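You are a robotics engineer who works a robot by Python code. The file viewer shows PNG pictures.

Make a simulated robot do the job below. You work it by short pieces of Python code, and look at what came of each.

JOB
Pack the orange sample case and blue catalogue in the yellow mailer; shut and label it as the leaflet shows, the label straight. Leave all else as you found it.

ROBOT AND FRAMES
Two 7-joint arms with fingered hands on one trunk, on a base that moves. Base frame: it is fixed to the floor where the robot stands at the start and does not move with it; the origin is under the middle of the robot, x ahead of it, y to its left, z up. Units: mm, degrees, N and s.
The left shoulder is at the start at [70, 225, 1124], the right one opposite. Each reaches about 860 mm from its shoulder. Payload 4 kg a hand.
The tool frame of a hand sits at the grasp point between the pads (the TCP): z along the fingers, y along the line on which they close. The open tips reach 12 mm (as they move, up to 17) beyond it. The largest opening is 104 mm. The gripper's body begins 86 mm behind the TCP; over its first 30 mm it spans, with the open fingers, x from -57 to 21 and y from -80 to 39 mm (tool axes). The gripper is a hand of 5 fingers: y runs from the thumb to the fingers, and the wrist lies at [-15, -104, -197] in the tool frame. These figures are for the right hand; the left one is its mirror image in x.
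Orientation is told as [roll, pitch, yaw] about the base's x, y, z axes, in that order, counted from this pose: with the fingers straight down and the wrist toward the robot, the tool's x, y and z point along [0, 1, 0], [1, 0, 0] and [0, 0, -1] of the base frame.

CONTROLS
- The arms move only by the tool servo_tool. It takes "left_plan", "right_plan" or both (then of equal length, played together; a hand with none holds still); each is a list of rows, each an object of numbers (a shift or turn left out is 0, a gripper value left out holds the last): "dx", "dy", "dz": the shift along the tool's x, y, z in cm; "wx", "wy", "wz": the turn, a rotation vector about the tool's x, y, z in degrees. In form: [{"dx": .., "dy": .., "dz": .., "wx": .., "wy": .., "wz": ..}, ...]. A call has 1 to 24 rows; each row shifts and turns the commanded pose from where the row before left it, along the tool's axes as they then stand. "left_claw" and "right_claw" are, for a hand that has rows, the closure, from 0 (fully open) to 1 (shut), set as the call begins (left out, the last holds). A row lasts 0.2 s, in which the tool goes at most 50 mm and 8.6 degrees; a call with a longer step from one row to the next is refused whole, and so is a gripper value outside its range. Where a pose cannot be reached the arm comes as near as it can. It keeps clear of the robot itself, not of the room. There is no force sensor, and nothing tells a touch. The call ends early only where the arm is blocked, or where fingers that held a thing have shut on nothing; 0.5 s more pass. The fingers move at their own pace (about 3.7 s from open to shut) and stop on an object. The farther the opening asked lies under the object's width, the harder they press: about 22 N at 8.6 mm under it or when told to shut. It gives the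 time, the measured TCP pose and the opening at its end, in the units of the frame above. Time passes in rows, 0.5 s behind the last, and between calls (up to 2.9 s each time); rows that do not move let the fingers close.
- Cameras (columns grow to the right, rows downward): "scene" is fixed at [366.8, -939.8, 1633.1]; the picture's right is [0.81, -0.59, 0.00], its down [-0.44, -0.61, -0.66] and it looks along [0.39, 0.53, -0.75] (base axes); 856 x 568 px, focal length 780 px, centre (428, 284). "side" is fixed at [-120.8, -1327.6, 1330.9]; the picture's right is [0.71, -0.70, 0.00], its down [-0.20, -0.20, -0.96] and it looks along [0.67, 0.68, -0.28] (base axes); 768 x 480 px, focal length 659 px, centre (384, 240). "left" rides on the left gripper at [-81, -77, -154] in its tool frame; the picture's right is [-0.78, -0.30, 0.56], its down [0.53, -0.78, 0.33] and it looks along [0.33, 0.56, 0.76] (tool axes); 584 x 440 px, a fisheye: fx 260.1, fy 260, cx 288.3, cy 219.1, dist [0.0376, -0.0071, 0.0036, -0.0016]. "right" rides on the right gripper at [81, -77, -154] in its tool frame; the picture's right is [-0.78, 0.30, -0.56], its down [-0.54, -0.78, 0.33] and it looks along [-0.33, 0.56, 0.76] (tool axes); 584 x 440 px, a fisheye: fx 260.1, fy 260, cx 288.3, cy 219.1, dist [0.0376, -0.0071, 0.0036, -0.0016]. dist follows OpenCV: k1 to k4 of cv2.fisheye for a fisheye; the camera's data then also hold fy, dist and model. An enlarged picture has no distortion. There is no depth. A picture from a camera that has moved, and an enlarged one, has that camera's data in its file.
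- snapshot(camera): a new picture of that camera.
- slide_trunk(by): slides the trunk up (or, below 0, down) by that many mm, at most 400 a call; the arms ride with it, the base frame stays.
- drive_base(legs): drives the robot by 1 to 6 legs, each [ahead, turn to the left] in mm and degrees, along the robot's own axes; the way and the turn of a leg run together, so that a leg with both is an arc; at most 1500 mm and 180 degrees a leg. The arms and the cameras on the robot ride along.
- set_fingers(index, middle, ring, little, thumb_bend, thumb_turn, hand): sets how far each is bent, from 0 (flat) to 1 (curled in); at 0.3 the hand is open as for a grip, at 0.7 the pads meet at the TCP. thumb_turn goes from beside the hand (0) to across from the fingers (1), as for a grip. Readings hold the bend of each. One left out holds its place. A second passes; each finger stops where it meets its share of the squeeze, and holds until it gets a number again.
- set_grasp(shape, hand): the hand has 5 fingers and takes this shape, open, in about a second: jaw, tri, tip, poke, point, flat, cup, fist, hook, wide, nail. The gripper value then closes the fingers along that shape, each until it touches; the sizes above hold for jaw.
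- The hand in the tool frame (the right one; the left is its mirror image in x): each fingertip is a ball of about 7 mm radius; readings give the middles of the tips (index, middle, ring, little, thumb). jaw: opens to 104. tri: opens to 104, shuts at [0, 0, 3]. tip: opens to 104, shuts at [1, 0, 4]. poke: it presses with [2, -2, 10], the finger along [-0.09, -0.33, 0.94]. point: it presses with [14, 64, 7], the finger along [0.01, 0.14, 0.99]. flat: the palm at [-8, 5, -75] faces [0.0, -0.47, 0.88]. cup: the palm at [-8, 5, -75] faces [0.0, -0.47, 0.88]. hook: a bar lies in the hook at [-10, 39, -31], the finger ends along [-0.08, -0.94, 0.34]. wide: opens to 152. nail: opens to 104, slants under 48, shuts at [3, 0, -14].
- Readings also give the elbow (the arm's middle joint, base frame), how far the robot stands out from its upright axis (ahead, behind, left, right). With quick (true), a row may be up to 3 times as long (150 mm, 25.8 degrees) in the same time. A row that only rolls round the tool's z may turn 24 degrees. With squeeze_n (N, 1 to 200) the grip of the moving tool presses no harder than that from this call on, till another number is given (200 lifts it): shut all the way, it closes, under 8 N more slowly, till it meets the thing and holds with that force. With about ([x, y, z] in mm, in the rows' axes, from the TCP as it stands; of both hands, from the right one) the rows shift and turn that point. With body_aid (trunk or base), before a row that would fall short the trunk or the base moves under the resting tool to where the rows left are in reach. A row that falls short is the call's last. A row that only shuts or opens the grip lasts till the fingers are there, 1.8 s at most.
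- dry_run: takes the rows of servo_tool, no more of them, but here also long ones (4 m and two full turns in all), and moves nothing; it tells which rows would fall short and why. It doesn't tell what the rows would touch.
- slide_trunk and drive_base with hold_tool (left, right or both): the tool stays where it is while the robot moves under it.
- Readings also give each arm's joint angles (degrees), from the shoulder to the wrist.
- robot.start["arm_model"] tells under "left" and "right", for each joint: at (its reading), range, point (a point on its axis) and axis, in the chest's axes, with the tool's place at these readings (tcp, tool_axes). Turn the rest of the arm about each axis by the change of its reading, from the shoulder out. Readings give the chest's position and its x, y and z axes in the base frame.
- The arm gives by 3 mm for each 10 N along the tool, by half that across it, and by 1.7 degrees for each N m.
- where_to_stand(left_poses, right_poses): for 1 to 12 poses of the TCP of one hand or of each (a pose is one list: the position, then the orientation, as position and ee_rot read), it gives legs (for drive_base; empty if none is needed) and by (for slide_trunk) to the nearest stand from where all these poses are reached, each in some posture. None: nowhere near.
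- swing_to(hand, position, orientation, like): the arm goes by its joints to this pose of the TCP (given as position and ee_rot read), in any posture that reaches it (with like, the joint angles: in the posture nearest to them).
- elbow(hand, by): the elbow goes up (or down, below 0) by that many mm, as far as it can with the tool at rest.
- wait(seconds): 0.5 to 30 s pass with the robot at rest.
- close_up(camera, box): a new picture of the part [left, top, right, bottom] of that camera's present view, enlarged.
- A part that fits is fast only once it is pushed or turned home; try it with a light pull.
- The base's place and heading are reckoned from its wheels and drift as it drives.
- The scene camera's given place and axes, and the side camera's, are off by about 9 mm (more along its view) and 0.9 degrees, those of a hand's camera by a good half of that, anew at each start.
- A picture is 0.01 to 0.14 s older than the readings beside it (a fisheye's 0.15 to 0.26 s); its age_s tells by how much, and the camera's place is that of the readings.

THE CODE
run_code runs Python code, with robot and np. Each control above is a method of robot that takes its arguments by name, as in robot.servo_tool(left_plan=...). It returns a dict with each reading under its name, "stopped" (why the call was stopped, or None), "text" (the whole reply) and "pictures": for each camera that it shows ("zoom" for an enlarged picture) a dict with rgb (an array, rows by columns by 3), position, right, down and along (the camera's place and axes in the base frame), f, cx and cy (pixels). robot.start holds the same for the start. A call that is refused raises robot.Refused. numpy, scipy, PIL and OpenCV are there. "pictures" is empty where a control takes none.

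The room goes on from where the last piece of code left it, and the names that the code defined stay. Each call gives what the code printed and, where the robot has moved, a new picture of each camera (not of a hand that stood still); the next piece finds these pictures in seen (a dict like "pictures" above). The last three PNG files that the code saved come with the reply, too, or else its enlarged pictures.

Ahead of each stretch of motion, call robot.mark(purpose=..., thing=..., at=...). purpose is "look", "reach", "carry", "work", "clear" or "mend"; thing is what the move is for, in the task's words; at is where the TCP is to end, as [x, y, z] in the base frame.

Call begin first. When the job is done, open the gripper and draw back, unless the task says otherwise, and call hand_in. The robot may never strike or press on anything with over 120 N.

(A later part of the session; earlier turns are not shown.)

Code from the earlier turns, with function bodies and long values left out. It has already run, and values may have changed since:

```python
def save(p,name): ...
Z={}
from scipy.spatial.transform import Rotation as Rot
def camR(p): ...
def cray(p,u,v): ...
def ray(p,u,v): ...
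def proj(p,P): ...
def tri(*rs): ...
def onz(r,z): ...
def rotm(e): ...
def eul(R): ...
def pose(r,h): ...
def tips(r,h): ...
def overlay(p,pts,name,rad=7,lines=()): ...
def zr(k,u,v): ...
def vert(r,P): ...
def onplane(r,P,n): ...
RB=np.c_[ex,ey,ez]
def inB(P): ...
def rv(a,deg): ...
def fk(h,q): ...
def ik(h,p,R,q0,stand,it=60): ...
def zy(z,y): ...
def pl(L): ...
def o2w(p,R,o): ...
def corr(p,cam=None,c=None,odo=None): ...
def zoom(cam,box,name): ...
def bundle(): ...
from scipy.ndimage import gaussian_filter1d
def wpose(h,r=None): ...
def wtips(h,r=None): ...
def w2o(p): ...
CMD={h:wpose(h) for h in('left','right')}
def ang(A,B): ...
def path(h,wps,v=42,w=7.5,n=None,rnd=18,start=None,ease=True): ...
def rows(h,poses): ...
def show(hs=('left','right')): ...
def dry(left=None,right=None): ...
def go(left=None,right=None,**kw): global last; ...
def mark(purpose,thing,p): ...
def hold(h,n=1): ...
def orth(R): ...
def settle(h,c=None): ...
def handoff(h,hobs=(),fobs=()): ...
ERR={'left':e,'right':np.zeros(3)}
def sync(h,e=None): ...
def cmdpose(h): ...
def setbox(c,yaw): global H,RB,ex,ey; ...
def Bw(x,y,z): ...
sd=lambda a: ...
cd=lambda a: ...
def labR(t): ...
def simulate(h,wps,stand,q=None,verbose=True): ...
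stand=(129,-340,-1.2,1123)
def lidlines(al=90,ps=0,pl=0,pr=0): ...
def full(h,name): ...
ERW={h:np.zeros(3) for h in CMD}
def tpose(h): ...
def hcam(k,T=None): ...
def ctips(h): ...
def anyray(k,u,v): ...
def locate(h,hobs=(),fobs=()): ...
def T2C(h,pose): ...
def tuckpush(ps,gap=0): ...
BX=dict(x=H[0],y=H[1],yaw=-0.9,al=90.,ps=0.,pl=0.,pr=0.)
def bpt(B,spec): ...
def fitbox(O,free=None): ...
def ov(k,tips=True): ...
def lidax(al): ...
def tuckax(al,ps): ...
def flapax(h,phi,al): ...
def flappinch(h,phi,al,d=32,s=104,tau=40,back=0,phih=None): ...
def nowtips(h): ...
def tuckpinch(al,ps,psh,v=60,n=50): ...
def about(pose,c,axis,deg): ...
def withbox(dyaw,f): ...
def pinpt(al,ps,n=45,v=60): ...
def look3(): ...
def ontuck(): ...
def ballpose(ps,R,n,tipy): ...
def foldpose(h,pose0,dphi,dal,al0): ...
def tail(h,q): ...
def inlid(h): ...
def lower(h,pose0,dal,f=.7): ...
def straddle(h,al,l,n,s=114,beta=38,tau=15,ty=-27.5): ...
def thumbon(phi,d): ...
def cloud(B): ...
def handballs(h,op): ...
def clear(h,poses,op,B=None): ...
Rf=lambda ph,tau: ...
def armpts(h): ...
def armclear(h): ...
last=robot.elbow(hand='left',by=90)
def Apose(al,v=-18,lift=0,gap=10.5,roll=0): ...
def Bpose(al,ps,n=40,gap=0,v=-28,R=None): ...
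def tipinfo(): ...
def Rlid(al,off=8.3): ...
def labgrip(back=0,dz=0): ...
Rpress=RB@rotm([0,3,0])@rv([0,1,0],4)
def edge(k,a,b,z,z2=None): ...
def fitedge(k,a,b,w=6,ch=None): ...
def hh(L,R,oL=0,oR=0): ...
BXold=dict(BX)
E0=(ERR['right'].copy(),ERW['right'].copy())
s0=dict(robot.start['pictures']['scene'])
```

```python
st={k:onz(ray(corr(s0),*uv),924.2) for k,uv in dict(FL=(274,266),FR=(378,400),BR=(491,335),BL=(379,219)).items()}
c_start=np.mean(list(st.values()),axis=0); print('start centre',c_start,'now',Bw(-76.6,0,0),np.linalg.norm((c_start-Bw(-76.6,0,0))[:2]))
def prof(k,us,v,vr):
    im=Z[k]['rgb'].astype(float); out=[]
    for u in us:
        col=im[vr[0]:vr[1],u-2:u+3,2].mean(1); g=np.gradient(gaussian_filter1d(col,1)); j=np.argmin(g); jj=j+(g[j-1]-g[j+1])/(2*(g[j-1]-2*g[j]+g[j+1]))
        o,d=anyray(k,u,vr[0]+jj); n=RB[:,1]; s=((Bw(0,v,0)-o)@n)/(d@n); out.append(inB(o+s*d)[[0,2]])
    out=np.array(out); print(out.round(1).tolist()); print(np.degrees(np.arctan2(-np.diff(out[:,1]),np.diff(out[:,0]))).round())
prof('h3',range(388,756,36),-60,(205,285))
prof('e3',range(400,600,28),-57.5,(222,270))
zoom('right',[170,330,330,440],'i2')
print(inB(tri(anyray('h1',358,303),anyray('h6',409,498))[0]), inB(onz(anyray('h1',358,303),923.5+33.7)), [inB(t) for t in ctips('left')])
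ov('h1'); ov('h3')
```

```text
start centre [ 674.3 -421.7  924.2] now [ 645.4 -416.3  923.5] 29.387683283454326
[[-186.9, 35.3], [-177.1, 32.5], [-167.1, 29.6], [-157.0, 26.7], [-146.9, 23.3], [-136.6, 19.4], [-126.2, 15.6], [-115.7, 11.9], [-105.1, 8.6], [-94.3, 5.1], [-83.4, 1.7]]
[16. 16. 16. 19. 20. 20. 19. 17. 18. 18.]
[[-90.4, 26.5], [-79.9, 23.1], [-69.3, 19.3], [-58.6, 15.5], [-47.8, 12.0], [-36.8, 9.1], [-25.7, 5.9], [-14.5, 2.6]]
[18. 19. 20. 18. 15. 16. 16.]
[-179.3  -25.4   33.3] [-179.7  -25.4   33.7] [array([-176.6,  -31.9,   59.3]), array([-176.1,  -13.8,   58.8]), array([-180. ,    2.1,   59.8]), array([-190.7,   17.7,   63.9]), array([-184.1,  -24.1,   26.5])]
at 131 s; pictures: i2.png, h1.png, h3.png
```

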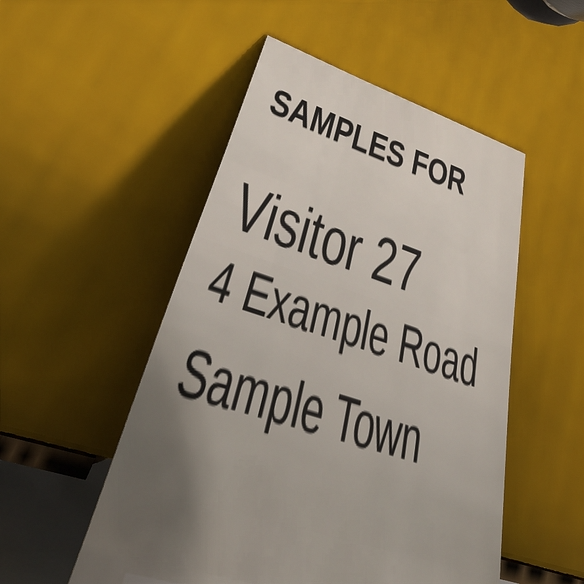

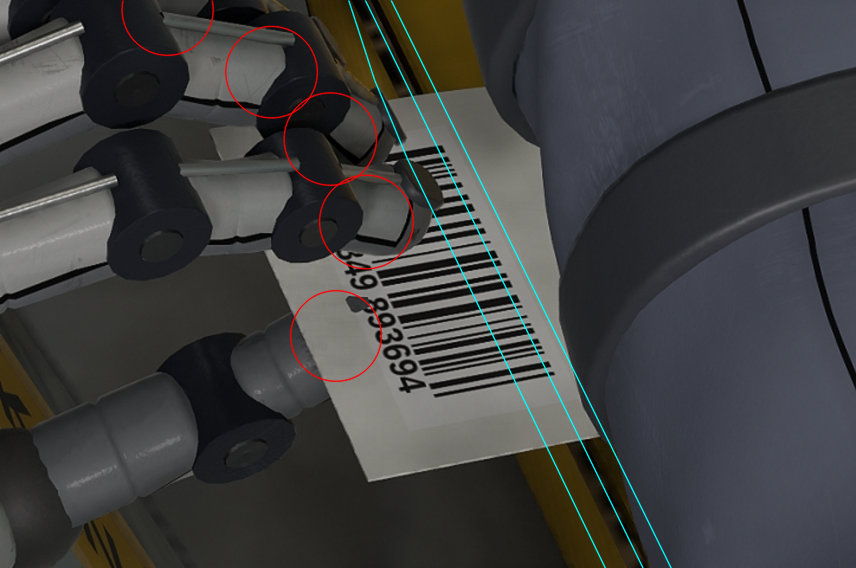

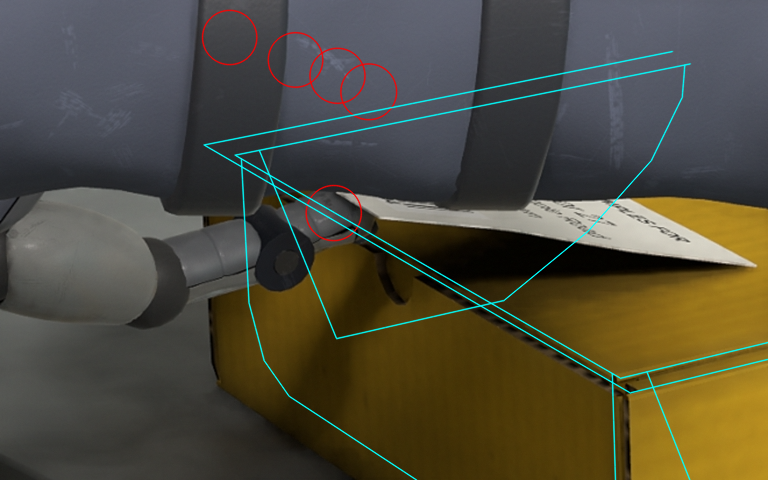

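```python
ERR['right'],ERW['right']=np.array([3.5,2.8,1.0]),E0[1].copy()
ERR['left']=ERR['left']+RB@np.array([2.6,-1.3,.3])
BY=rv([0,0,1],BX['yaw'])
Rside=rv([0,0,1],90-0.6)@Rpress; print(RB.T@Rside)
Cw=Bw(-179.5,-25.4,33.5); pT,RT=tpose('left'); Ct=RT.T@(Cw-pT); print('bond in tool',Ct)
RL0=CMD['left'][1].copy()
def Lpose(cx,cv,cz,dp,yaw=0):
    R=rv([0,0,1],yaw)@rv(RB[:,1],dp)@RL0; Rt=Rot.from_rotvec(np.radians(ERW['left'])).as_matrix()@R
    return (Bw(cx,cv,cz)-Rt@Ct-ERR['left'],R)
def Rpose(x,v,z): return T2C('right',(Bw(x,v,z),Rside))
print(Lpose(-179.5,-25.4,33.5,0)[0]-CMD['left'][0], eul(Lpose(0,0,0,20)[1]))
Lw=[Lpose(-172,-25,58,0),Lpose(-110,-23.7,56,0),Lpose(-117,-23.7,21.5,22),Lpose(-117,-23.7,19,45),Lpose(-125,-23.7,15,60),Lpose(-180,-23.7,30,60)]
simulate('left',Lw,stand); print(clear('left',Lw,20))
Rw=[(CMD['right'][0]+[0,0,15],Rpress),Rpose(-40,-20,55),Rpose(-38,-20,10),Rpose(-66,-20,10),Rpose(-114,-20,10)]
simulate('right',Rw,stand)
print([[hh(l,r,20,24) for l in Lw] for r in Rw[1:4]])
PR=path('right',Rw[:2]); PL=path('left',Lw[:1],n=len(PR)); dry(left=PL,right=PR); print(len(PR),[hh(l,r,20,24) for l,r in zip(PL,PR)])
dry(left=path('left',Lw,v=80,w=14))
```

```text
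[[-1.  -0.  -0.1]
 [ 0.   1.  -0.1]
 [ 0.1 -0.1 -1. ]]
bond in tool [ 0.8 -9.8  3.4]
[0. 0. 0.] [ -0.4 -58.  -10.2]
   left [ 541. -426.  992.] e 0 [ 44.  10. -97. 122. -73. -94.  75.] elb [430. -81. 884.] wr [ 333. -372.  931.]
   left [ 603. -436.  990.] e 0 [ 48.  11. -92. 115. -67. -89.  83.] elb [447. -77. 903.] wr [ 394. -382.  929.]
   left [ 600. -435.  956.] e 0 [ 45.   9. -84. 121. -45. -92.  71.] elb [438. -87. 892.] wr [ 384. -380.  979.]
   left [ 603. -436.  951.] e 0 [  46.    3.  -69.  122.  -18. -101.   59.] elb [ 446. -121.  899.] wr [ 414. -385. 1060.]
   left [ 597. -435.  945.] e 0 [  46.   -2.  -60.  118.   -4. -109.   53.] elb [ 448. -150.  904.] wr [ 442. -390. 1101.]
   left [ 543. -425.  960.] e 0 [  30.  -14.  -55.  127.  -25. -114.   33.] elb [ 370. -214.  854.] wr [ 388. -381. 1116.]
[46, 32, 8, 8, 5, 29]
   right [ 689. -437.  947.] e 0 [ 83.  33. -77. 107.  54. -91.  79.] elb [ 477. -734. 1092.] wr [ 591. -451. 1148.]
   right [ 675. -445.  978.] e 0 [ 82.  35. -68.  86. 103. -80. -30.] elb [ 469. -747. 1091.] wr [ 686. -543. 1178.]
   right [ 676. -445.  932.] e 0 [ 78.  36. -69.  86. 100. -76. -33.] elb [ 465. -749. 1070.] wr [ 688. -543. 1133.]
   right [ 649. -441.  932.] e 0 [ 77.  38. -69.  94. 100. -74. -28.] elb [ 455. -762. 1069.] wr [ 661. -538. 1133.]
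   right [ 602. -432.  932.] e 0 [ 76.  42. -70. 105.  98. -72. -20.] elb [ 441. -779. 1067.] wr [ 614. -530. 1133.]
[[107, 47, 41, 31, 28, 83], [87, 45, 46, 35, 31, 67], [73, 18, 20, 9, 5, 52]]
every row is in reach
left fingertips at the last pose, as now bent (base frame): [[564.0, -425.0, 1007.0], [567.0, -408.0, 1007.0], [566.0, -392.0, 1008.0], [558.0, -374.0, 1013.0], [557.0, -418.0, 974.0]]
right fingertips at the last pose, as now bent (base frame): [[685.0, -426.0, 974.0], [702.0, -430.0, 974.0], [719.0, -431.0, 975.0], [735.0, -431.0, 986.0], [688.0, -445.0, 975.0]]
15 [89, 95, 95, 95, 95, 94, 91, 90, 91, 94, 99, 104, 107, 109, 107]
every row is in reach
left fingertips at the last pose, as now bent (base frame): [[575.0, -425.0, 961.0], [578.0, -408.0, 961.0], [580.0, -392.0, 965.0], [581.0, -376.0, 977.0], [544.0, -414.0, 952.0]]
at 131 s; pictures: scene, side
```

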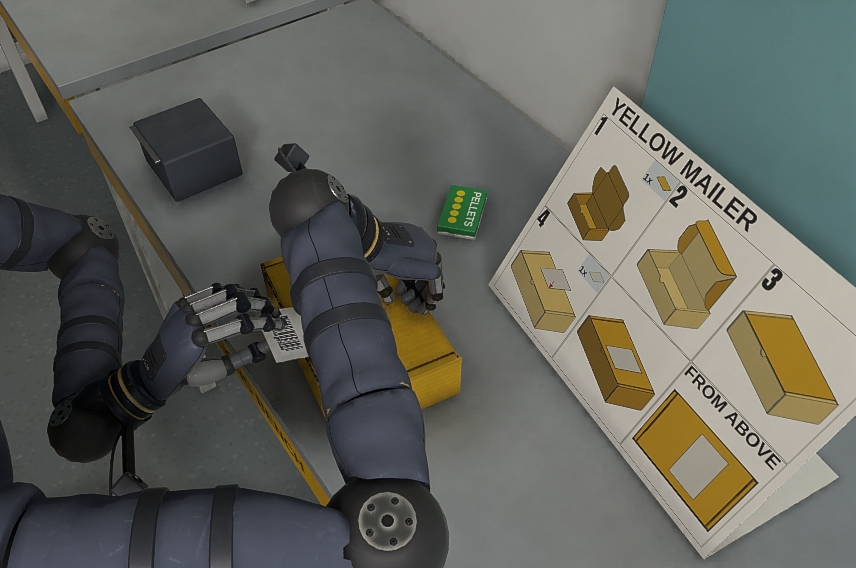

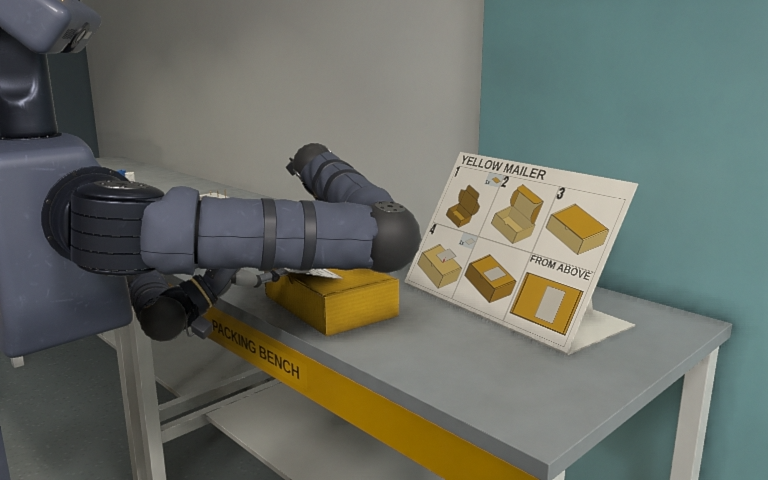

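```python
pR=CMD['right'][0]
PR=[(pR+[0,0,7],Rpress)]; PR+=path('right',[Rpose(-40,-20,55)],start=PR[-1],w=8.2)
PL=path('left',Lw[:1],n=len(PR))
mark('mend','label',PL[-1][0]); go(left=PL,right=PR,right_claw=0.77)
zoom('side',[235,225,395,325],'j1'); zoom('left',[250,200,440,360],'j2')
```

```text
t 134.7 chest [145.4, -330.7, 1124.5]
left at [ 542.6 -427.2  991.8] [  0.2 -78.1 -10.7] err [ 1.2 -1.  -0.7] 0.1 open 18.6 q [ 43.  10. -97. 121. -74. -94.  76.] elbow [443.1, -70.8, 884.3]
   tips [[548.0, -435.3, 1007.6], [551.6, -417.5, 1007.2], [550.6, -401.3, 1008.1], [542.6, -384.0, 1012.2], [541.0, -427.3, 973.1]] [0.62, 0.63, 0.63, 0.63, 0.63, 1.0]
right at [ 674.  -445.8  977.7] [ 3.9  3.2 80.1] err [-0.5 -0.7  0.2] 0.2 open 23.0 q [ 82.  35. -68.  86. 103. -80. -30.] elbow [485.1, -737.7, 1094.3]
   tips [[671.0, -425.8, 974.0], [687.2, -429.6, 971.3], [705.1, -431.6, 974.8], [721.3, -430.0, 985.8], [670.3, -465.8, 975.4]] [0.61, 0.61, 0.61, 0.61, 0.61, 1.0]
at 135 s; pictures: scene, right, left, side, j1.png, j2.png
```

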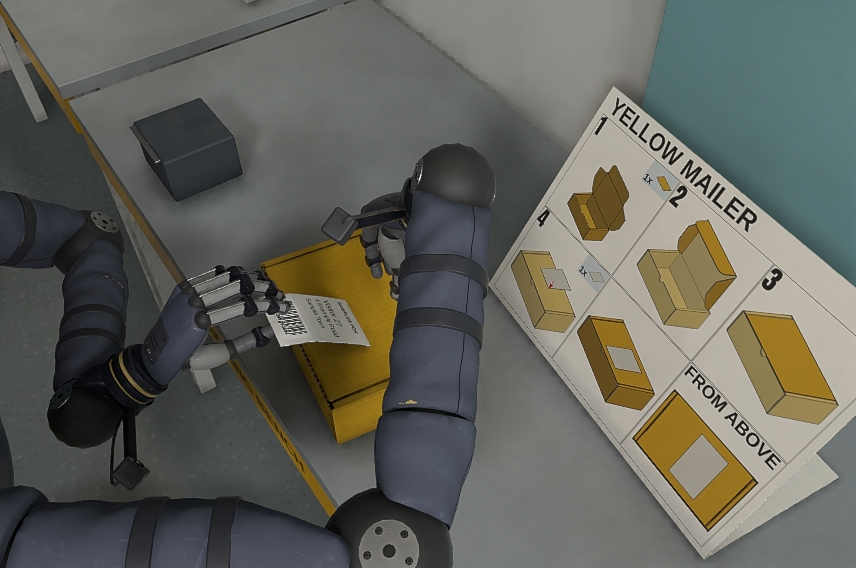

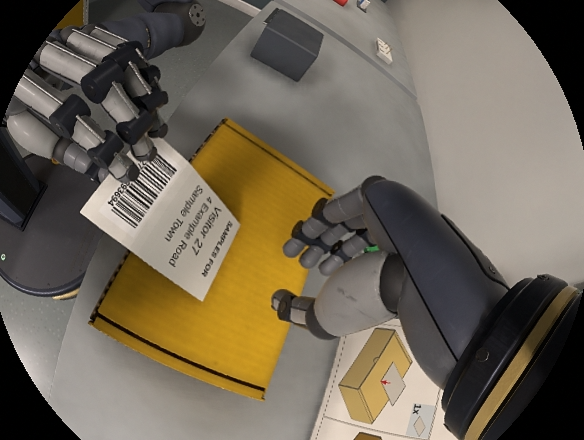

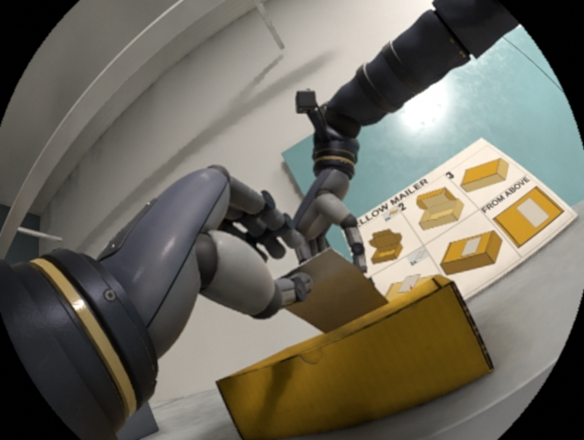

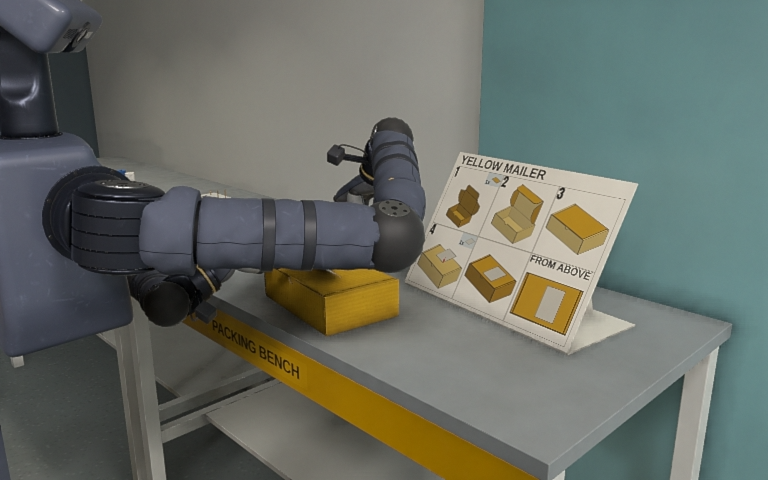

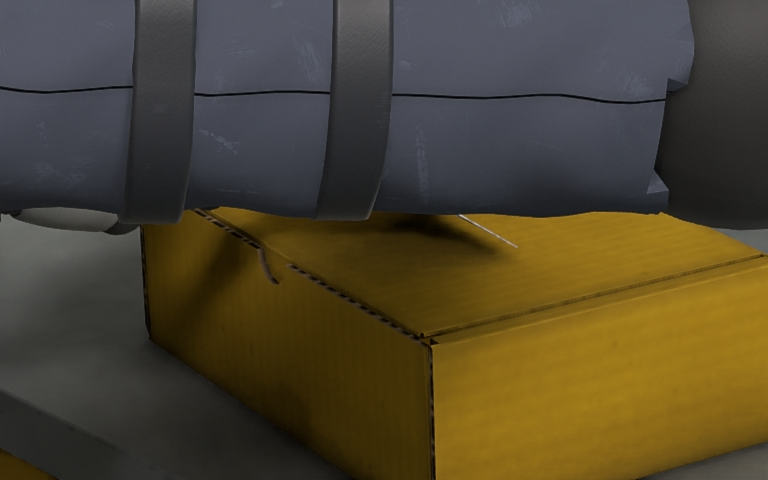

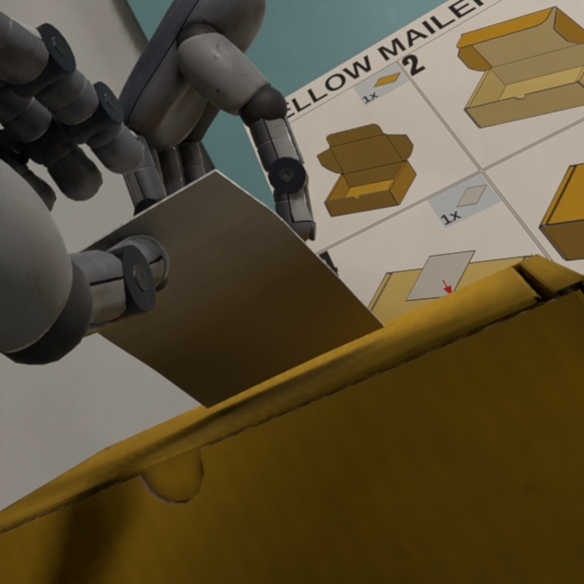

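```python
zoom('scene',[250,270,400,380],'j3'); zoom('right',[70,120,290,330],'j4'); zoom('scene',[240,230,480,455],'j5')
```

```text
at 135 s; pictures: j3.png, j4.png, j5.png
```

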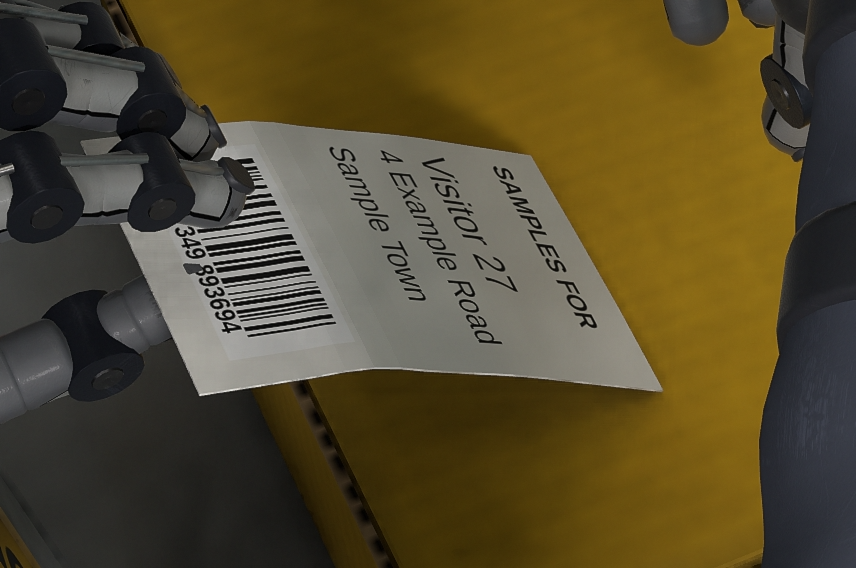

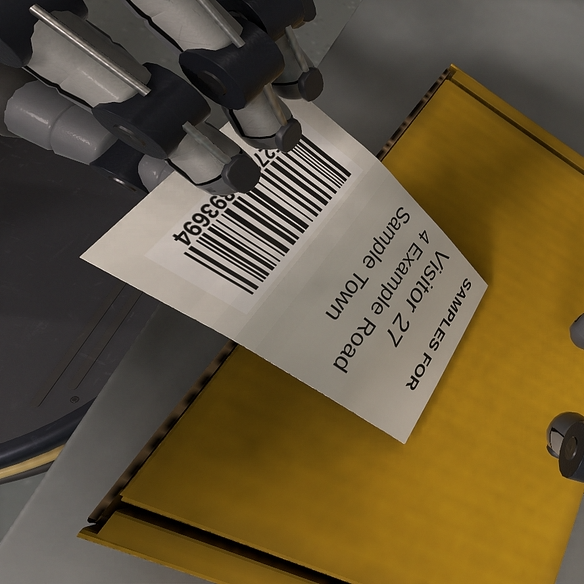

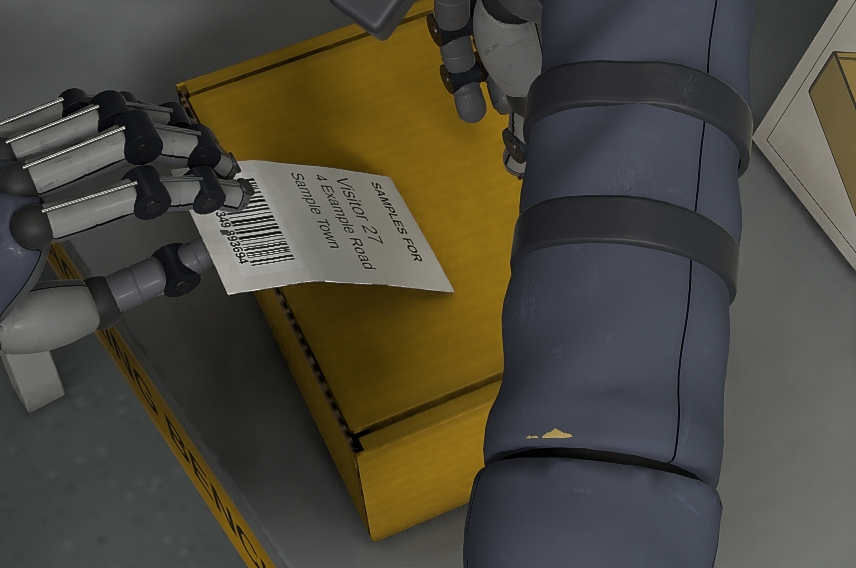

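```python
zoom('right',[70,170,345,420],'j6')
for nm,obs in (('NR',[('j3',200,395),('j4',80,256)]),('NR',[('j3',200,395),('j2',216,169)]),('FR',[('j3',662,391),('j1',518,247)]),('FR',[('j3',662,391),('j4',405,444)]),('FL',[('j3',532,155),('j4',488,285)]),('K',[('j3',372,368),('j2',277,212)])):
    Pq,er=tri(*[anyray(*o) for o in obs]); print(nm,inB(Pq),er)
edge('j5',(177,84),(358,454),924.2)
edge('j5',(190,97),(355,432),925.5)
edge('j5',*fitedge('j5',(358,432),(500,373),w=3,ch=(-1,-1,0)),925.5)
edge('j3',*fitedge('j3',(662,391),(532,155)),923.5+6)
edge('j3',(200,395),(81,140),923.5+60.5)
edge('j4',*fitedge('j4',(405,444),(488,285)),923.5+6)
edge('j4',(121,496),(449,78),925.5)
ov('j5')
```

```text
NR [-181.4  -58.3   58.2] [0.5, 0.5]
NR [-181.6  -59.6   60.3] [0.6, 0.6]
FR [-84.5 -63.7   7.4] [0.6, 0.6]
FR [-82.4 -59.2   1.5] [1.1, 1.1]
FL [-81.1  20.3  -3.4] [0.6, 0.6]
K [-146.1  -60.2   48.5] [0.3, 0.3]
j5 [-153.6  119.9    0.7] [-153.5 -118.1    0.7] 0.0
j5 [-150.8  107.5    2. ] [-150.8 -108.2    2. ] 0.01
j5 [-149.6 -107.8    2. ] [ -83.4 -108.1    2. ] -0.24
j3 [-84.  -62.2   6. ] [-84.1  12.8   6. ] 0.08
j3 [-181.4  -60.5   60.5] [-181.4   14.9   60.5] -0.03
j4 [-82.1 -59.9   6. ] [-81.8  15.7   6. ] -0.24
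j4 [-150.8 -105.6    2. ] [-149.6  109.5    2. ] -0.3
at 135 s; pictures: j6.png, j5.png
```

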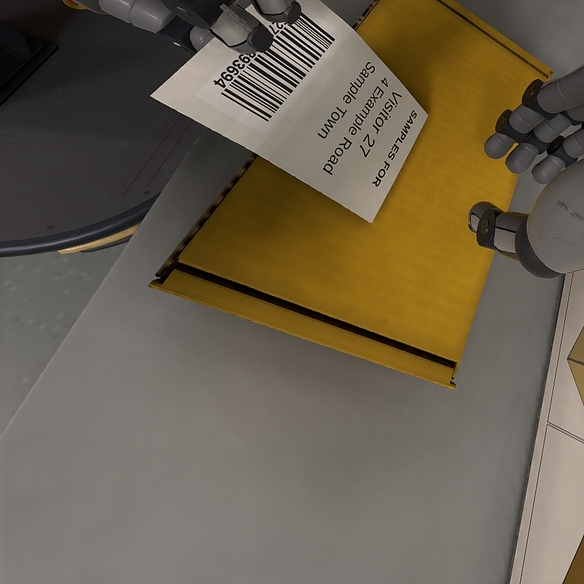

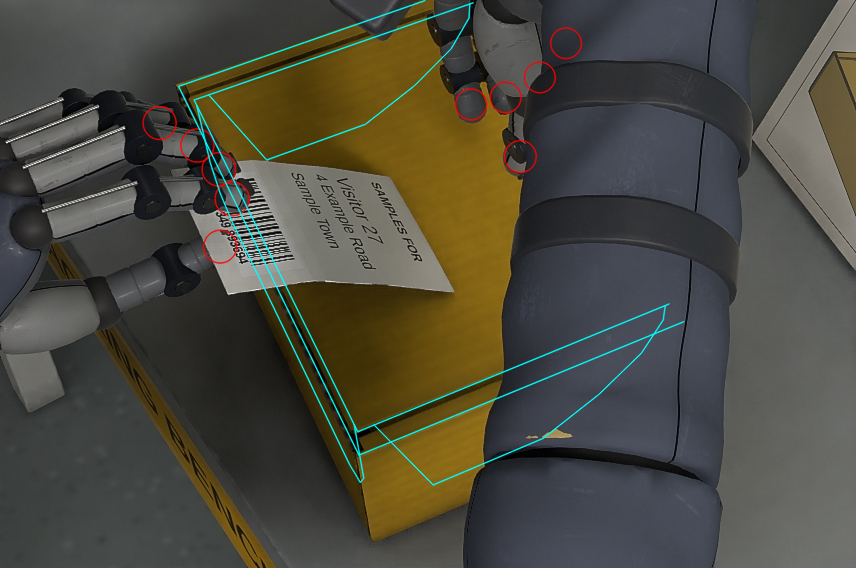

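```python
def Rs(roll=1.0,pitch=-1.5):
    return BY@rv([0,0,1],90)@rotm([roll,pitch,0])
Rside=Rs(); T_=np.array(last['right_fingertips'],float); print(T_.tolist(), (RB.T@Rside@T_.T).T.round(1).tolist())
def lay(cz,dp,fx=-19.7,v=-22.5):
    al=18+dp; bh=cz-1.5-27.6*sd(al); return Lpose(fx-27.6*cd(al)-np.sqrt(75.5**2-bh**2),v,cz,dp)
PL=path('left',[Lpose(-135,-23.5,62,0),Lpose(-108.5,-22.5,58,0)],n=5)
for s in (0,.15,.35,.55,.75,.92,1): PL.append(lay(53.5+(21.7-53.5)*s,18*s))
PR=[CMD['right']]*6+path('right',[Rpose(-44,-20.3,26)],n=6)
print([inB(p+ERR['left']).round(1).tolist() for p,R in PL]); print(clear('left',PL,19),[hh(l,r,19,24) for l,r in zip(PL,PR)])
t=dry(left=PL,right=PR)
if 'every row' in t and min(clear('left',PL,19))>=5:
    mark('mend','label',PL[-1][0]); go(left=PL,right=PR); armclear('left')
    zoom('scene',[280,260,430,380],'k1'); zoom('right',[110,150,330,370],'k2'); zoom('side',[255,235,405,325],'k3')
```

```text
[[6.2, 19.4, 3.1], [-10.6, 18.6, 4.7], [-28.2, 19.5, -0.1], [-43.1, 23.2, -12.4], [0.0, -20.2, 3.4]] [[-6.3, 19.5, -2.5], [10.5, 18.7, -4.4], [28.2, 19.5, 0.1], [43.3, 22.9, 12.2], [-0.1, -20.1, -3.9]]
[[-167.3, -25.5, 68.9], [-150.1, -24.8, 70.6], [-132.9, -24.2, 70.9], [-115.8, -23.5, 69.1], [-109.8, -23.3, 68.3], [-109.0, -23.3, 63.8], [-111.9, -23.3, 59.1], [-114.5, -23.3, 52.8], [-115.9, -23.3, 46.4], [-116.3, -23.3, 40.0], [-115.9, -23.3, 34.5], [-115.5, -23.3, 31.9]]
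[45, 40, 37, 36, 34, 30, 27, 22, 17, 13, 8, 7] [101, 85, 68, 51, 45, 44, 46, 46, 45, 44, 41, 40]
every row is in reach
left fingertips at the last pose, as now bent (base frame): [[626.0, -433.0, 968.0], [629.0, -416.0, 968.0], [628.0, -400.0, 970.0], [622.0, -382.0, 978.0], [609.0, -424.0, 939.0]]
right fingertips at the last pose, as now bent (base frame): [[683.0, -416.0, 946.0], [700.0, -418.0, 945.0], [717.0, -420.0, 949.0], [732.0, -421.0, 961.0], [682.0, -455.0, 945.0]]
t 138.0 chest [144.5, -331.4, 1121.9]
left at [ 599.7 -434.   955.5] [ -0.2 -59.8 -10.5] err [ 1.  -0.2 -0.6] 0.3 open 20.1 q [ 45.  10. -86. 120. -50. -91.  74.] elbow [452.3, -73.1, 889.8]
   tips [[609.7, -442.9, 968.4], [613.2, -425.1, 967.8], [612.7, -408.9, 970.0], [606.6, -392.0, 977.2], [592.5, -433.1, 938.2]] [0.62, 0.63, 0.63, 0.63, 0.61, 1.0]
right at [ 668.4 -444.7  950.3] [ 1.  -1.2 80. ] err [-2.1 -0.   1.8] 0.3 open 23.0 q [ 76.  39. -66.  92. 101. -73. -32.] elbow [469.7, -757.9, 1067.5]
   tips [[665.6, -424.5, 947.7], [682.0, -428.1, 945.8], [699.6, -430.4, 950.3], [715.0, -429.6, 962.4], [664.9, -464.5, 946.5]] [0.61, 0.61, 0.61, 0.61, 0.61, 1.0]
left elbow [436. -83. 889.] wrist [ 382. -379.  963.] axis to printer/table/box [133, 95, 188]
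at 138 s; pictures: scene, right, left, side, k1.png, k2.png, k3.png
```

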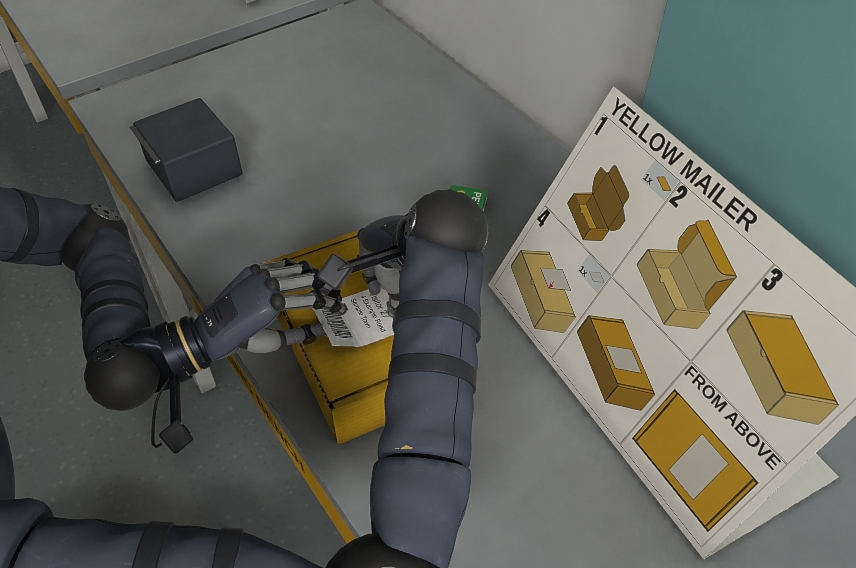

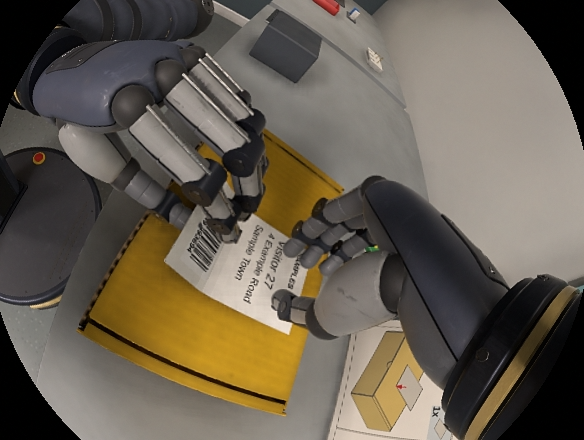

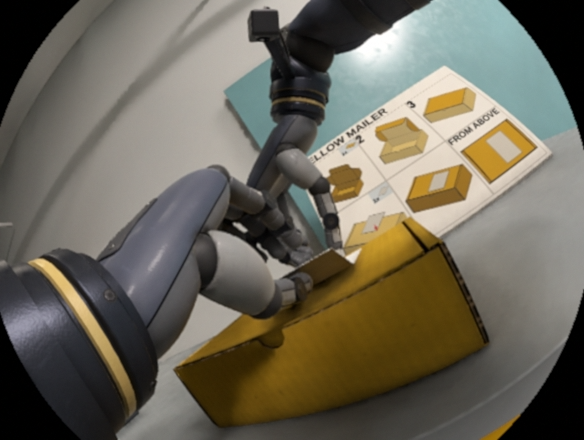

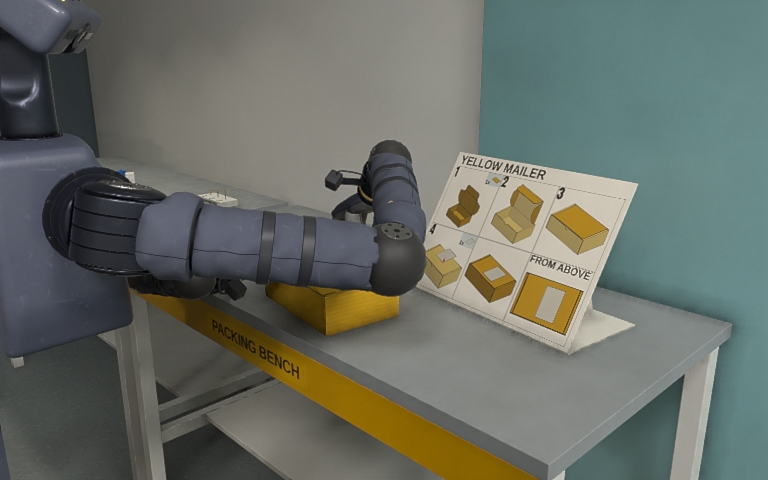

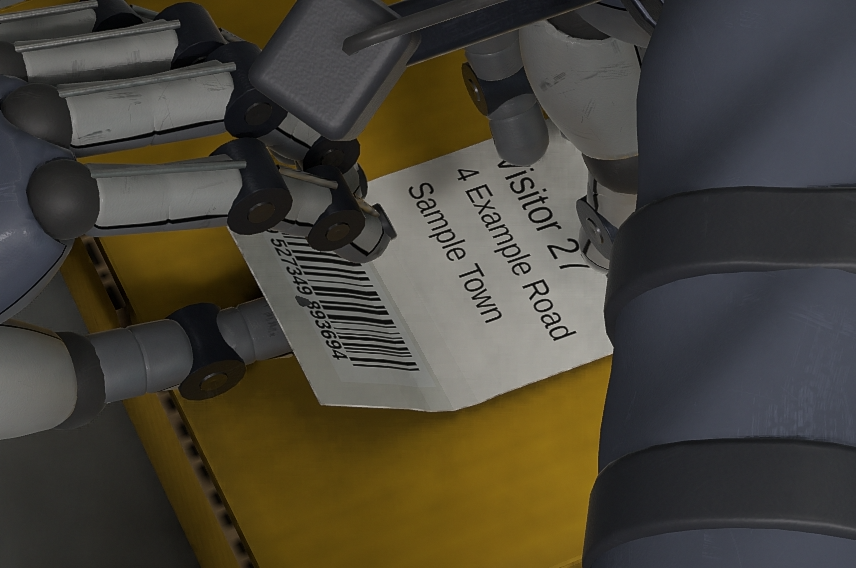

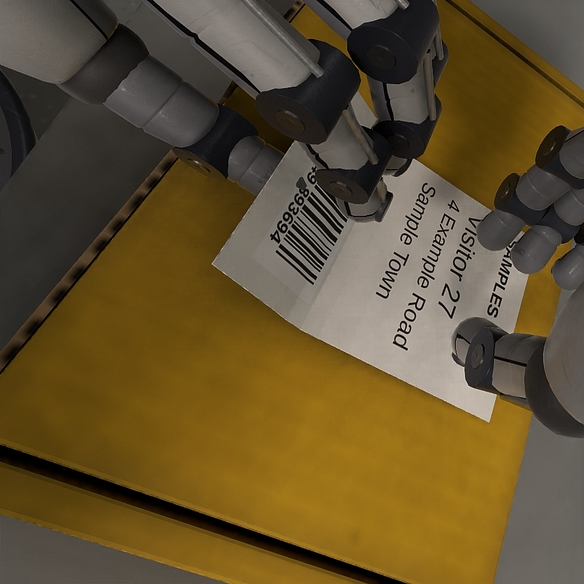

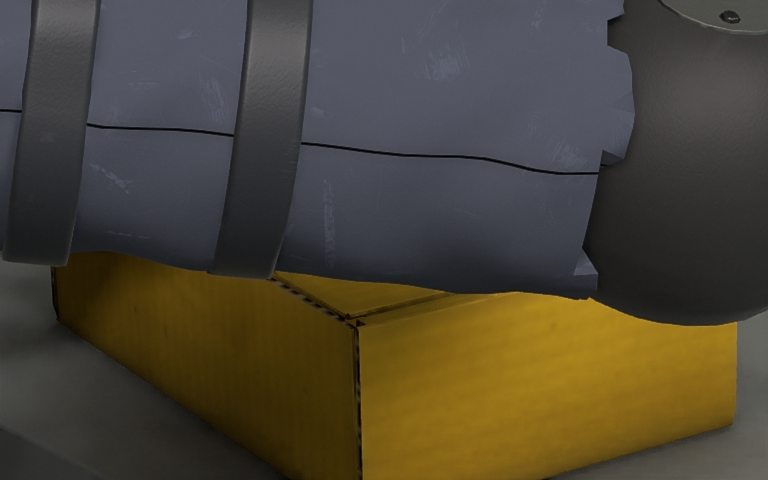

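```python
zoom('right',[70,190,320,430],'k4'); zoom('left',[260,215,400,335],'k5'); zoom('right',[225,230,345,350],'k6')
```

```text
at 138 s; pictures: k4.png, k5.png, k6.png
```

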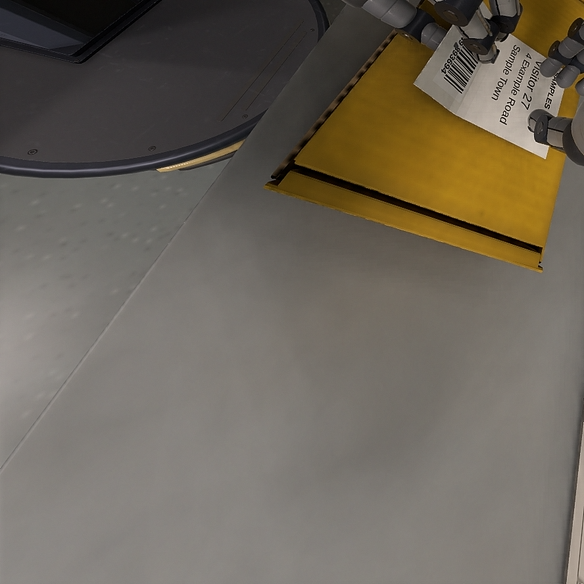

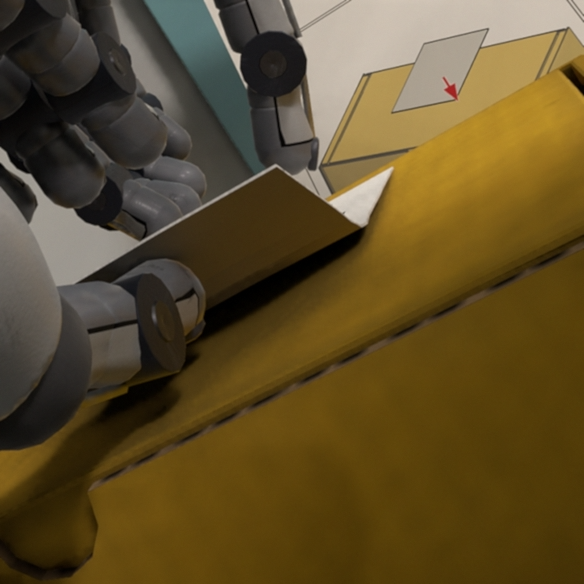

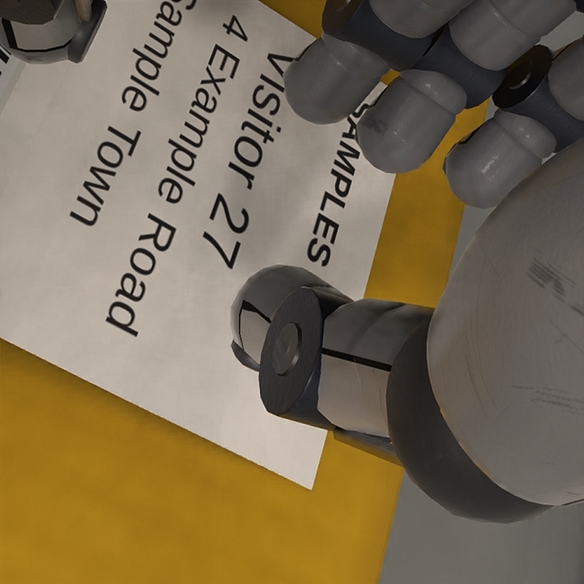

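```python
edge('k4',(295,163),(541,251),925.5,925)
edge('k2',*fitedge('k2',(0,444),(390,578),w=4),925.5,925)
edge('k2',*fitedge('k2',(390,372),(490,422)),925.3)
edge('k6',(311,490),(395,175),925.2)
edge('k6',(377,580),(461,215),924.5)
edge('k1',*fitedge('k1',(460,409),(612,352)),928.5,925.2)
edge('k1',(322,404),(231,232),923.5+27.5)
for nm,obs in (('NR',[('k1',322,404),('k5',275,164)]),('K',[('k1',447,412),('k5',365,228)]),('FR',[('k6',311,490),('k5',394,167)]),('C',[('k1',302,301),('k2',301,184)])):
    Pq,er=tri(*[anyray(*o) for o in obs]); print(nm,inB(Pq),er)
ov('k1')
```

```text
k4 [-149.3 -106.7    2. ] [  -2.4 -108.7    1.5] -0.81
k2 [-141.6 -106.8    2. ] [ -36.1 -107.     1.5] -0.1
k2 [-59.9 -56.7   1.8] [-17.4 -56.8   1.8] -0.05
k6 [-17.6 -56.8   1.7] [-18.1   2.7   1.7] 0.44
k6 [ -0. -65.   1.] [-0.1  3.2  1. ] 0.07
k1 [-93.3 -58.1   5. ] [-53.  -56.9   1.7] 1.74
k1 [-126.5  -58.8   27.5] [-126.7   -1.    27.5] 0.22
NR [-126.3  -57.3   26.4] [0.5, 0.5]
K [-96.3 -57.3   4.3] [0.2, 0.2]
FR [-16.9 -56.4   0.5] [0.1, 0.1]
C [-117.1  -21.5   18.4] [0.5, 0.5]
at 138 s; pictures: k1.png
```

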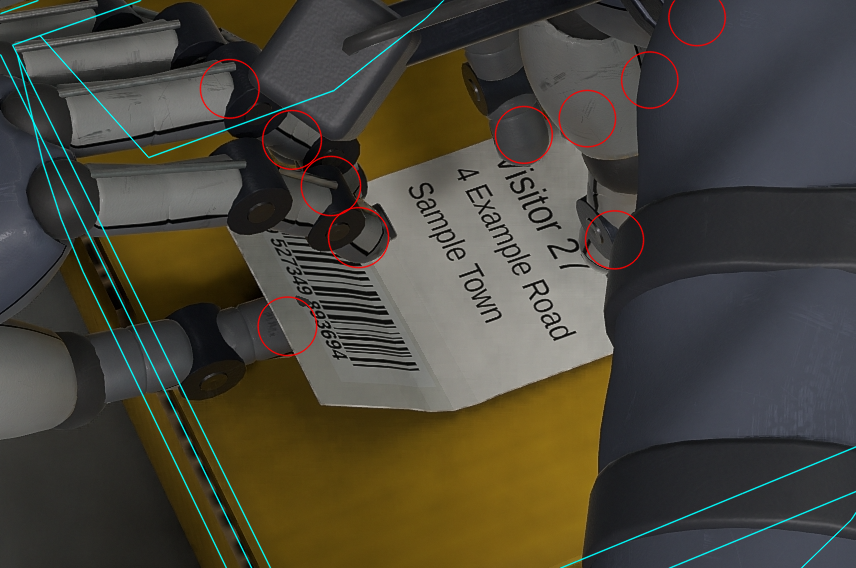

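```python
PR=[Rpose(x,-19.5,z) for x,z in ((-43,22),(-41,16),(-41,11.5),(-41,8.5),(-41,7))]
mark('work','label',PR[-1][0]); go(right=PR)
zoom('scene',[290,290,430,450],'l1'); zoom('right',[110,150,330,370],'l2'); zoom('left',[260,205,460,345],'l3')
```

```text
t 139.3 chest [144.2, -330.1, 1123.2]
right at [ 672.8 -444.7  935.6] [ 0.9 -1.3 80. ] err [-0.8 -0.3  6.1] 0.2 open 23.2 q [ 76.  39. -68.  91. 100. -71. -34.] elbow [468.0, -755.1, 1062.6]
   tips [[670.0, -424.5, 933.0], [686.4, -428.1, 931.2], [704.0, -430.4, 935.7], [719.4, -429.6, 947.8], [669.3, -464.5, 931.7]] [0.61, 0.61, 0.61, 0.61, 0.61, 1.0]
at 139 s; pictures: scene, right, side, l1.png, l2.png, l3.png
```

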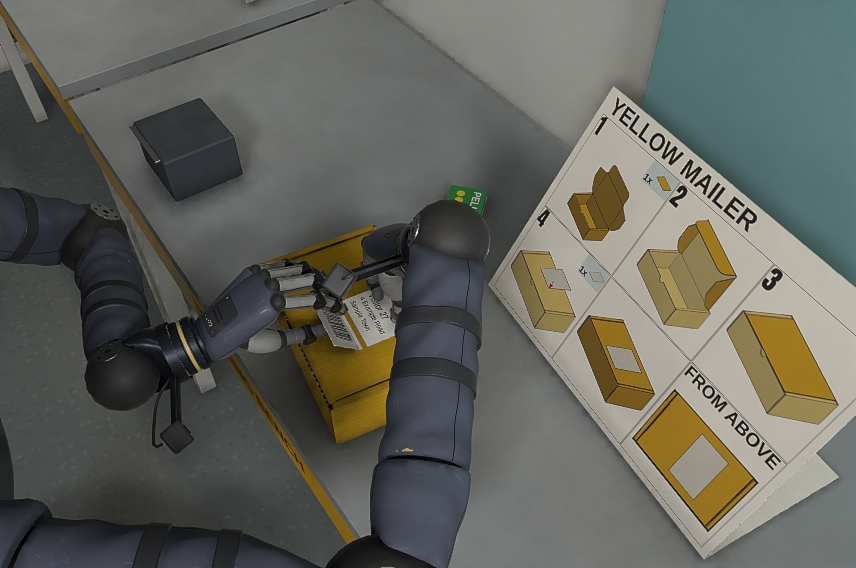

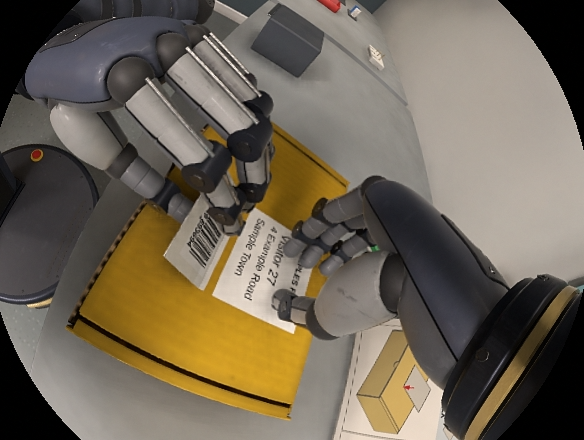

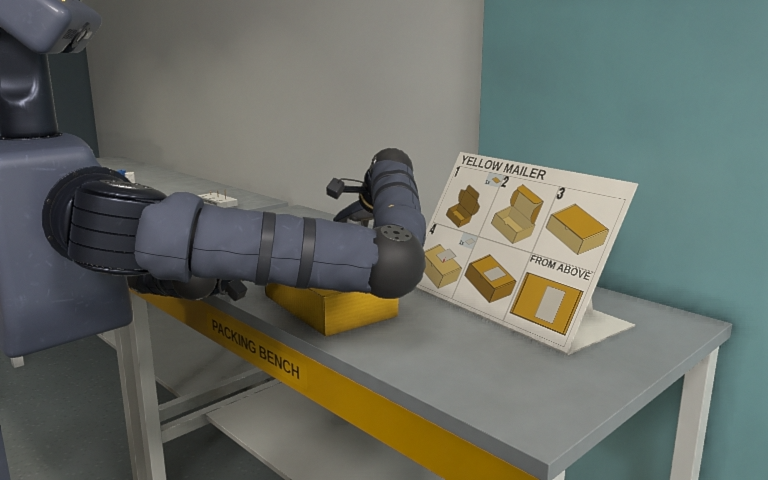

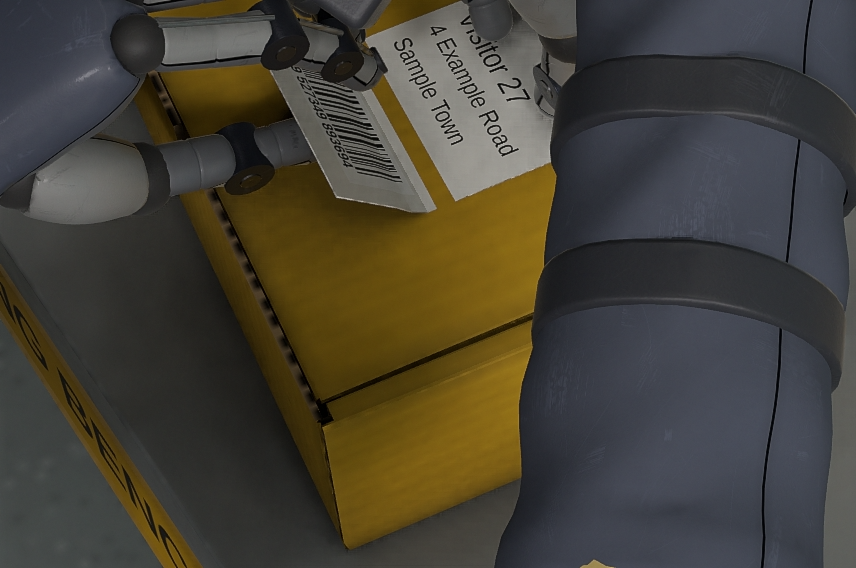

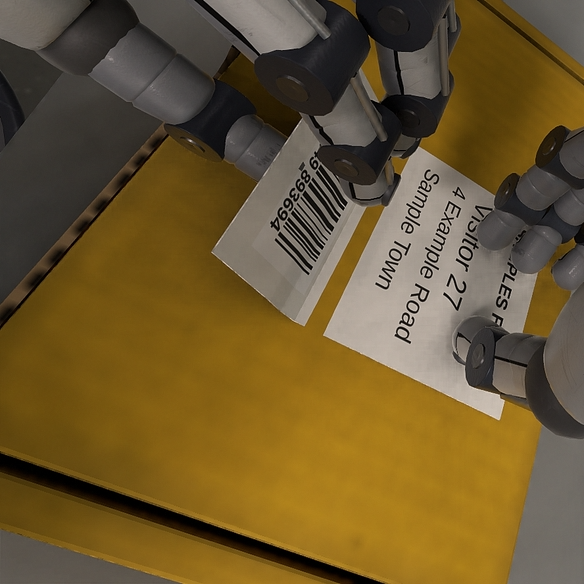

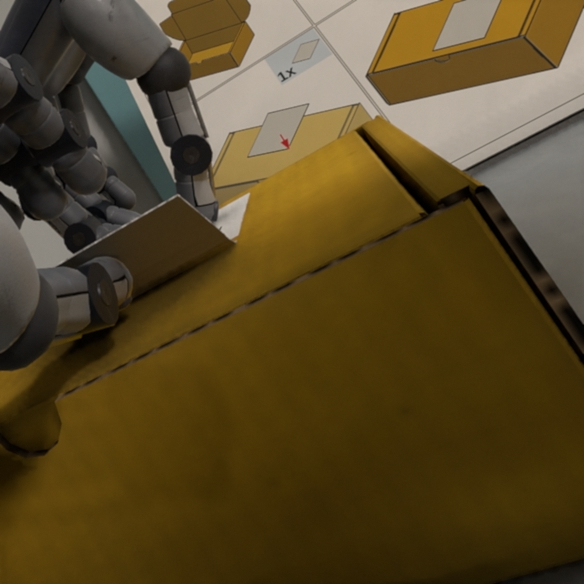

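```python
for nm,obs in (('NR',[('l1',335,197),('l3',178,194)]),('K',[('l1',432,211),('l3',235,242)])):
    Pq,er=tri(*[anyray(*o) for o in obs]); print(nm,inB(Pq),er)
edge('l2',*fitedge('l2',(323,335),(500,420)),924.8)
edge('l2',*fitedge('l2',(0,451),(340,578),w=4),924.5,924.8)
edge('l2',(510,580),(540,428),924.5)
PR=[Rpose(x,-19.5,z) for x,z in ((-41,12.5),(-44,18),(-56,20),(-67,17.5),(-69,12),(-69,8.5),(-69,7))]
print([hh(CMD['left'],r,20,24) for r in PR])
mark('work','label',PR[-1][0]); go(right=PR)
zoom('scene',[290,290,430,450],'m1'); zoom('right',[110,150,330,370],'m2'); zoom('left',[260,205,460,345],'m3')
```

```text
NR [-125.   -57.3   25.4] [0.5, 0.5]
K [-94.5 -57.1   0.3] [1.0, 1.0]
l2 [-86.9 -58.6   1.3] [-22.5 -58.3   1.3] 0.22
l2 [-136.3 -105.8    1. ] [ -56.  -108.5    1.3] -1.94
l2 [ -5.  -96.8   1. ] [ -6.1 -54.7   1. ] 1.58
[43, 40, 28, 18, 16, 16, 16]
t 140.9 chest [144.0, -330.0, 1123.3]
right at [ 643.8 -440.2  933.4] [ 0.9 -1.3 79.9] err [-2.2 -0.6  3.9] 0.3 open 23.8 q [ 74.  42. -68.  98.  99. -70. -29.] elbow [455.5, -768.6, 1061.2]
   tips [[641.1, -420.0, 930.8], [657.5, -423.7, 929.0], [675.0, -426.0, 933.5], [690.5, -425.2, 945.6], [640.3, -460.0, 929.5]] [0.61, 0.61, 0.61, 0.61, 0.6, 1.0]
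at 141 s; pictures: scene, right, side, m1.png, m2.png, m3.png
```

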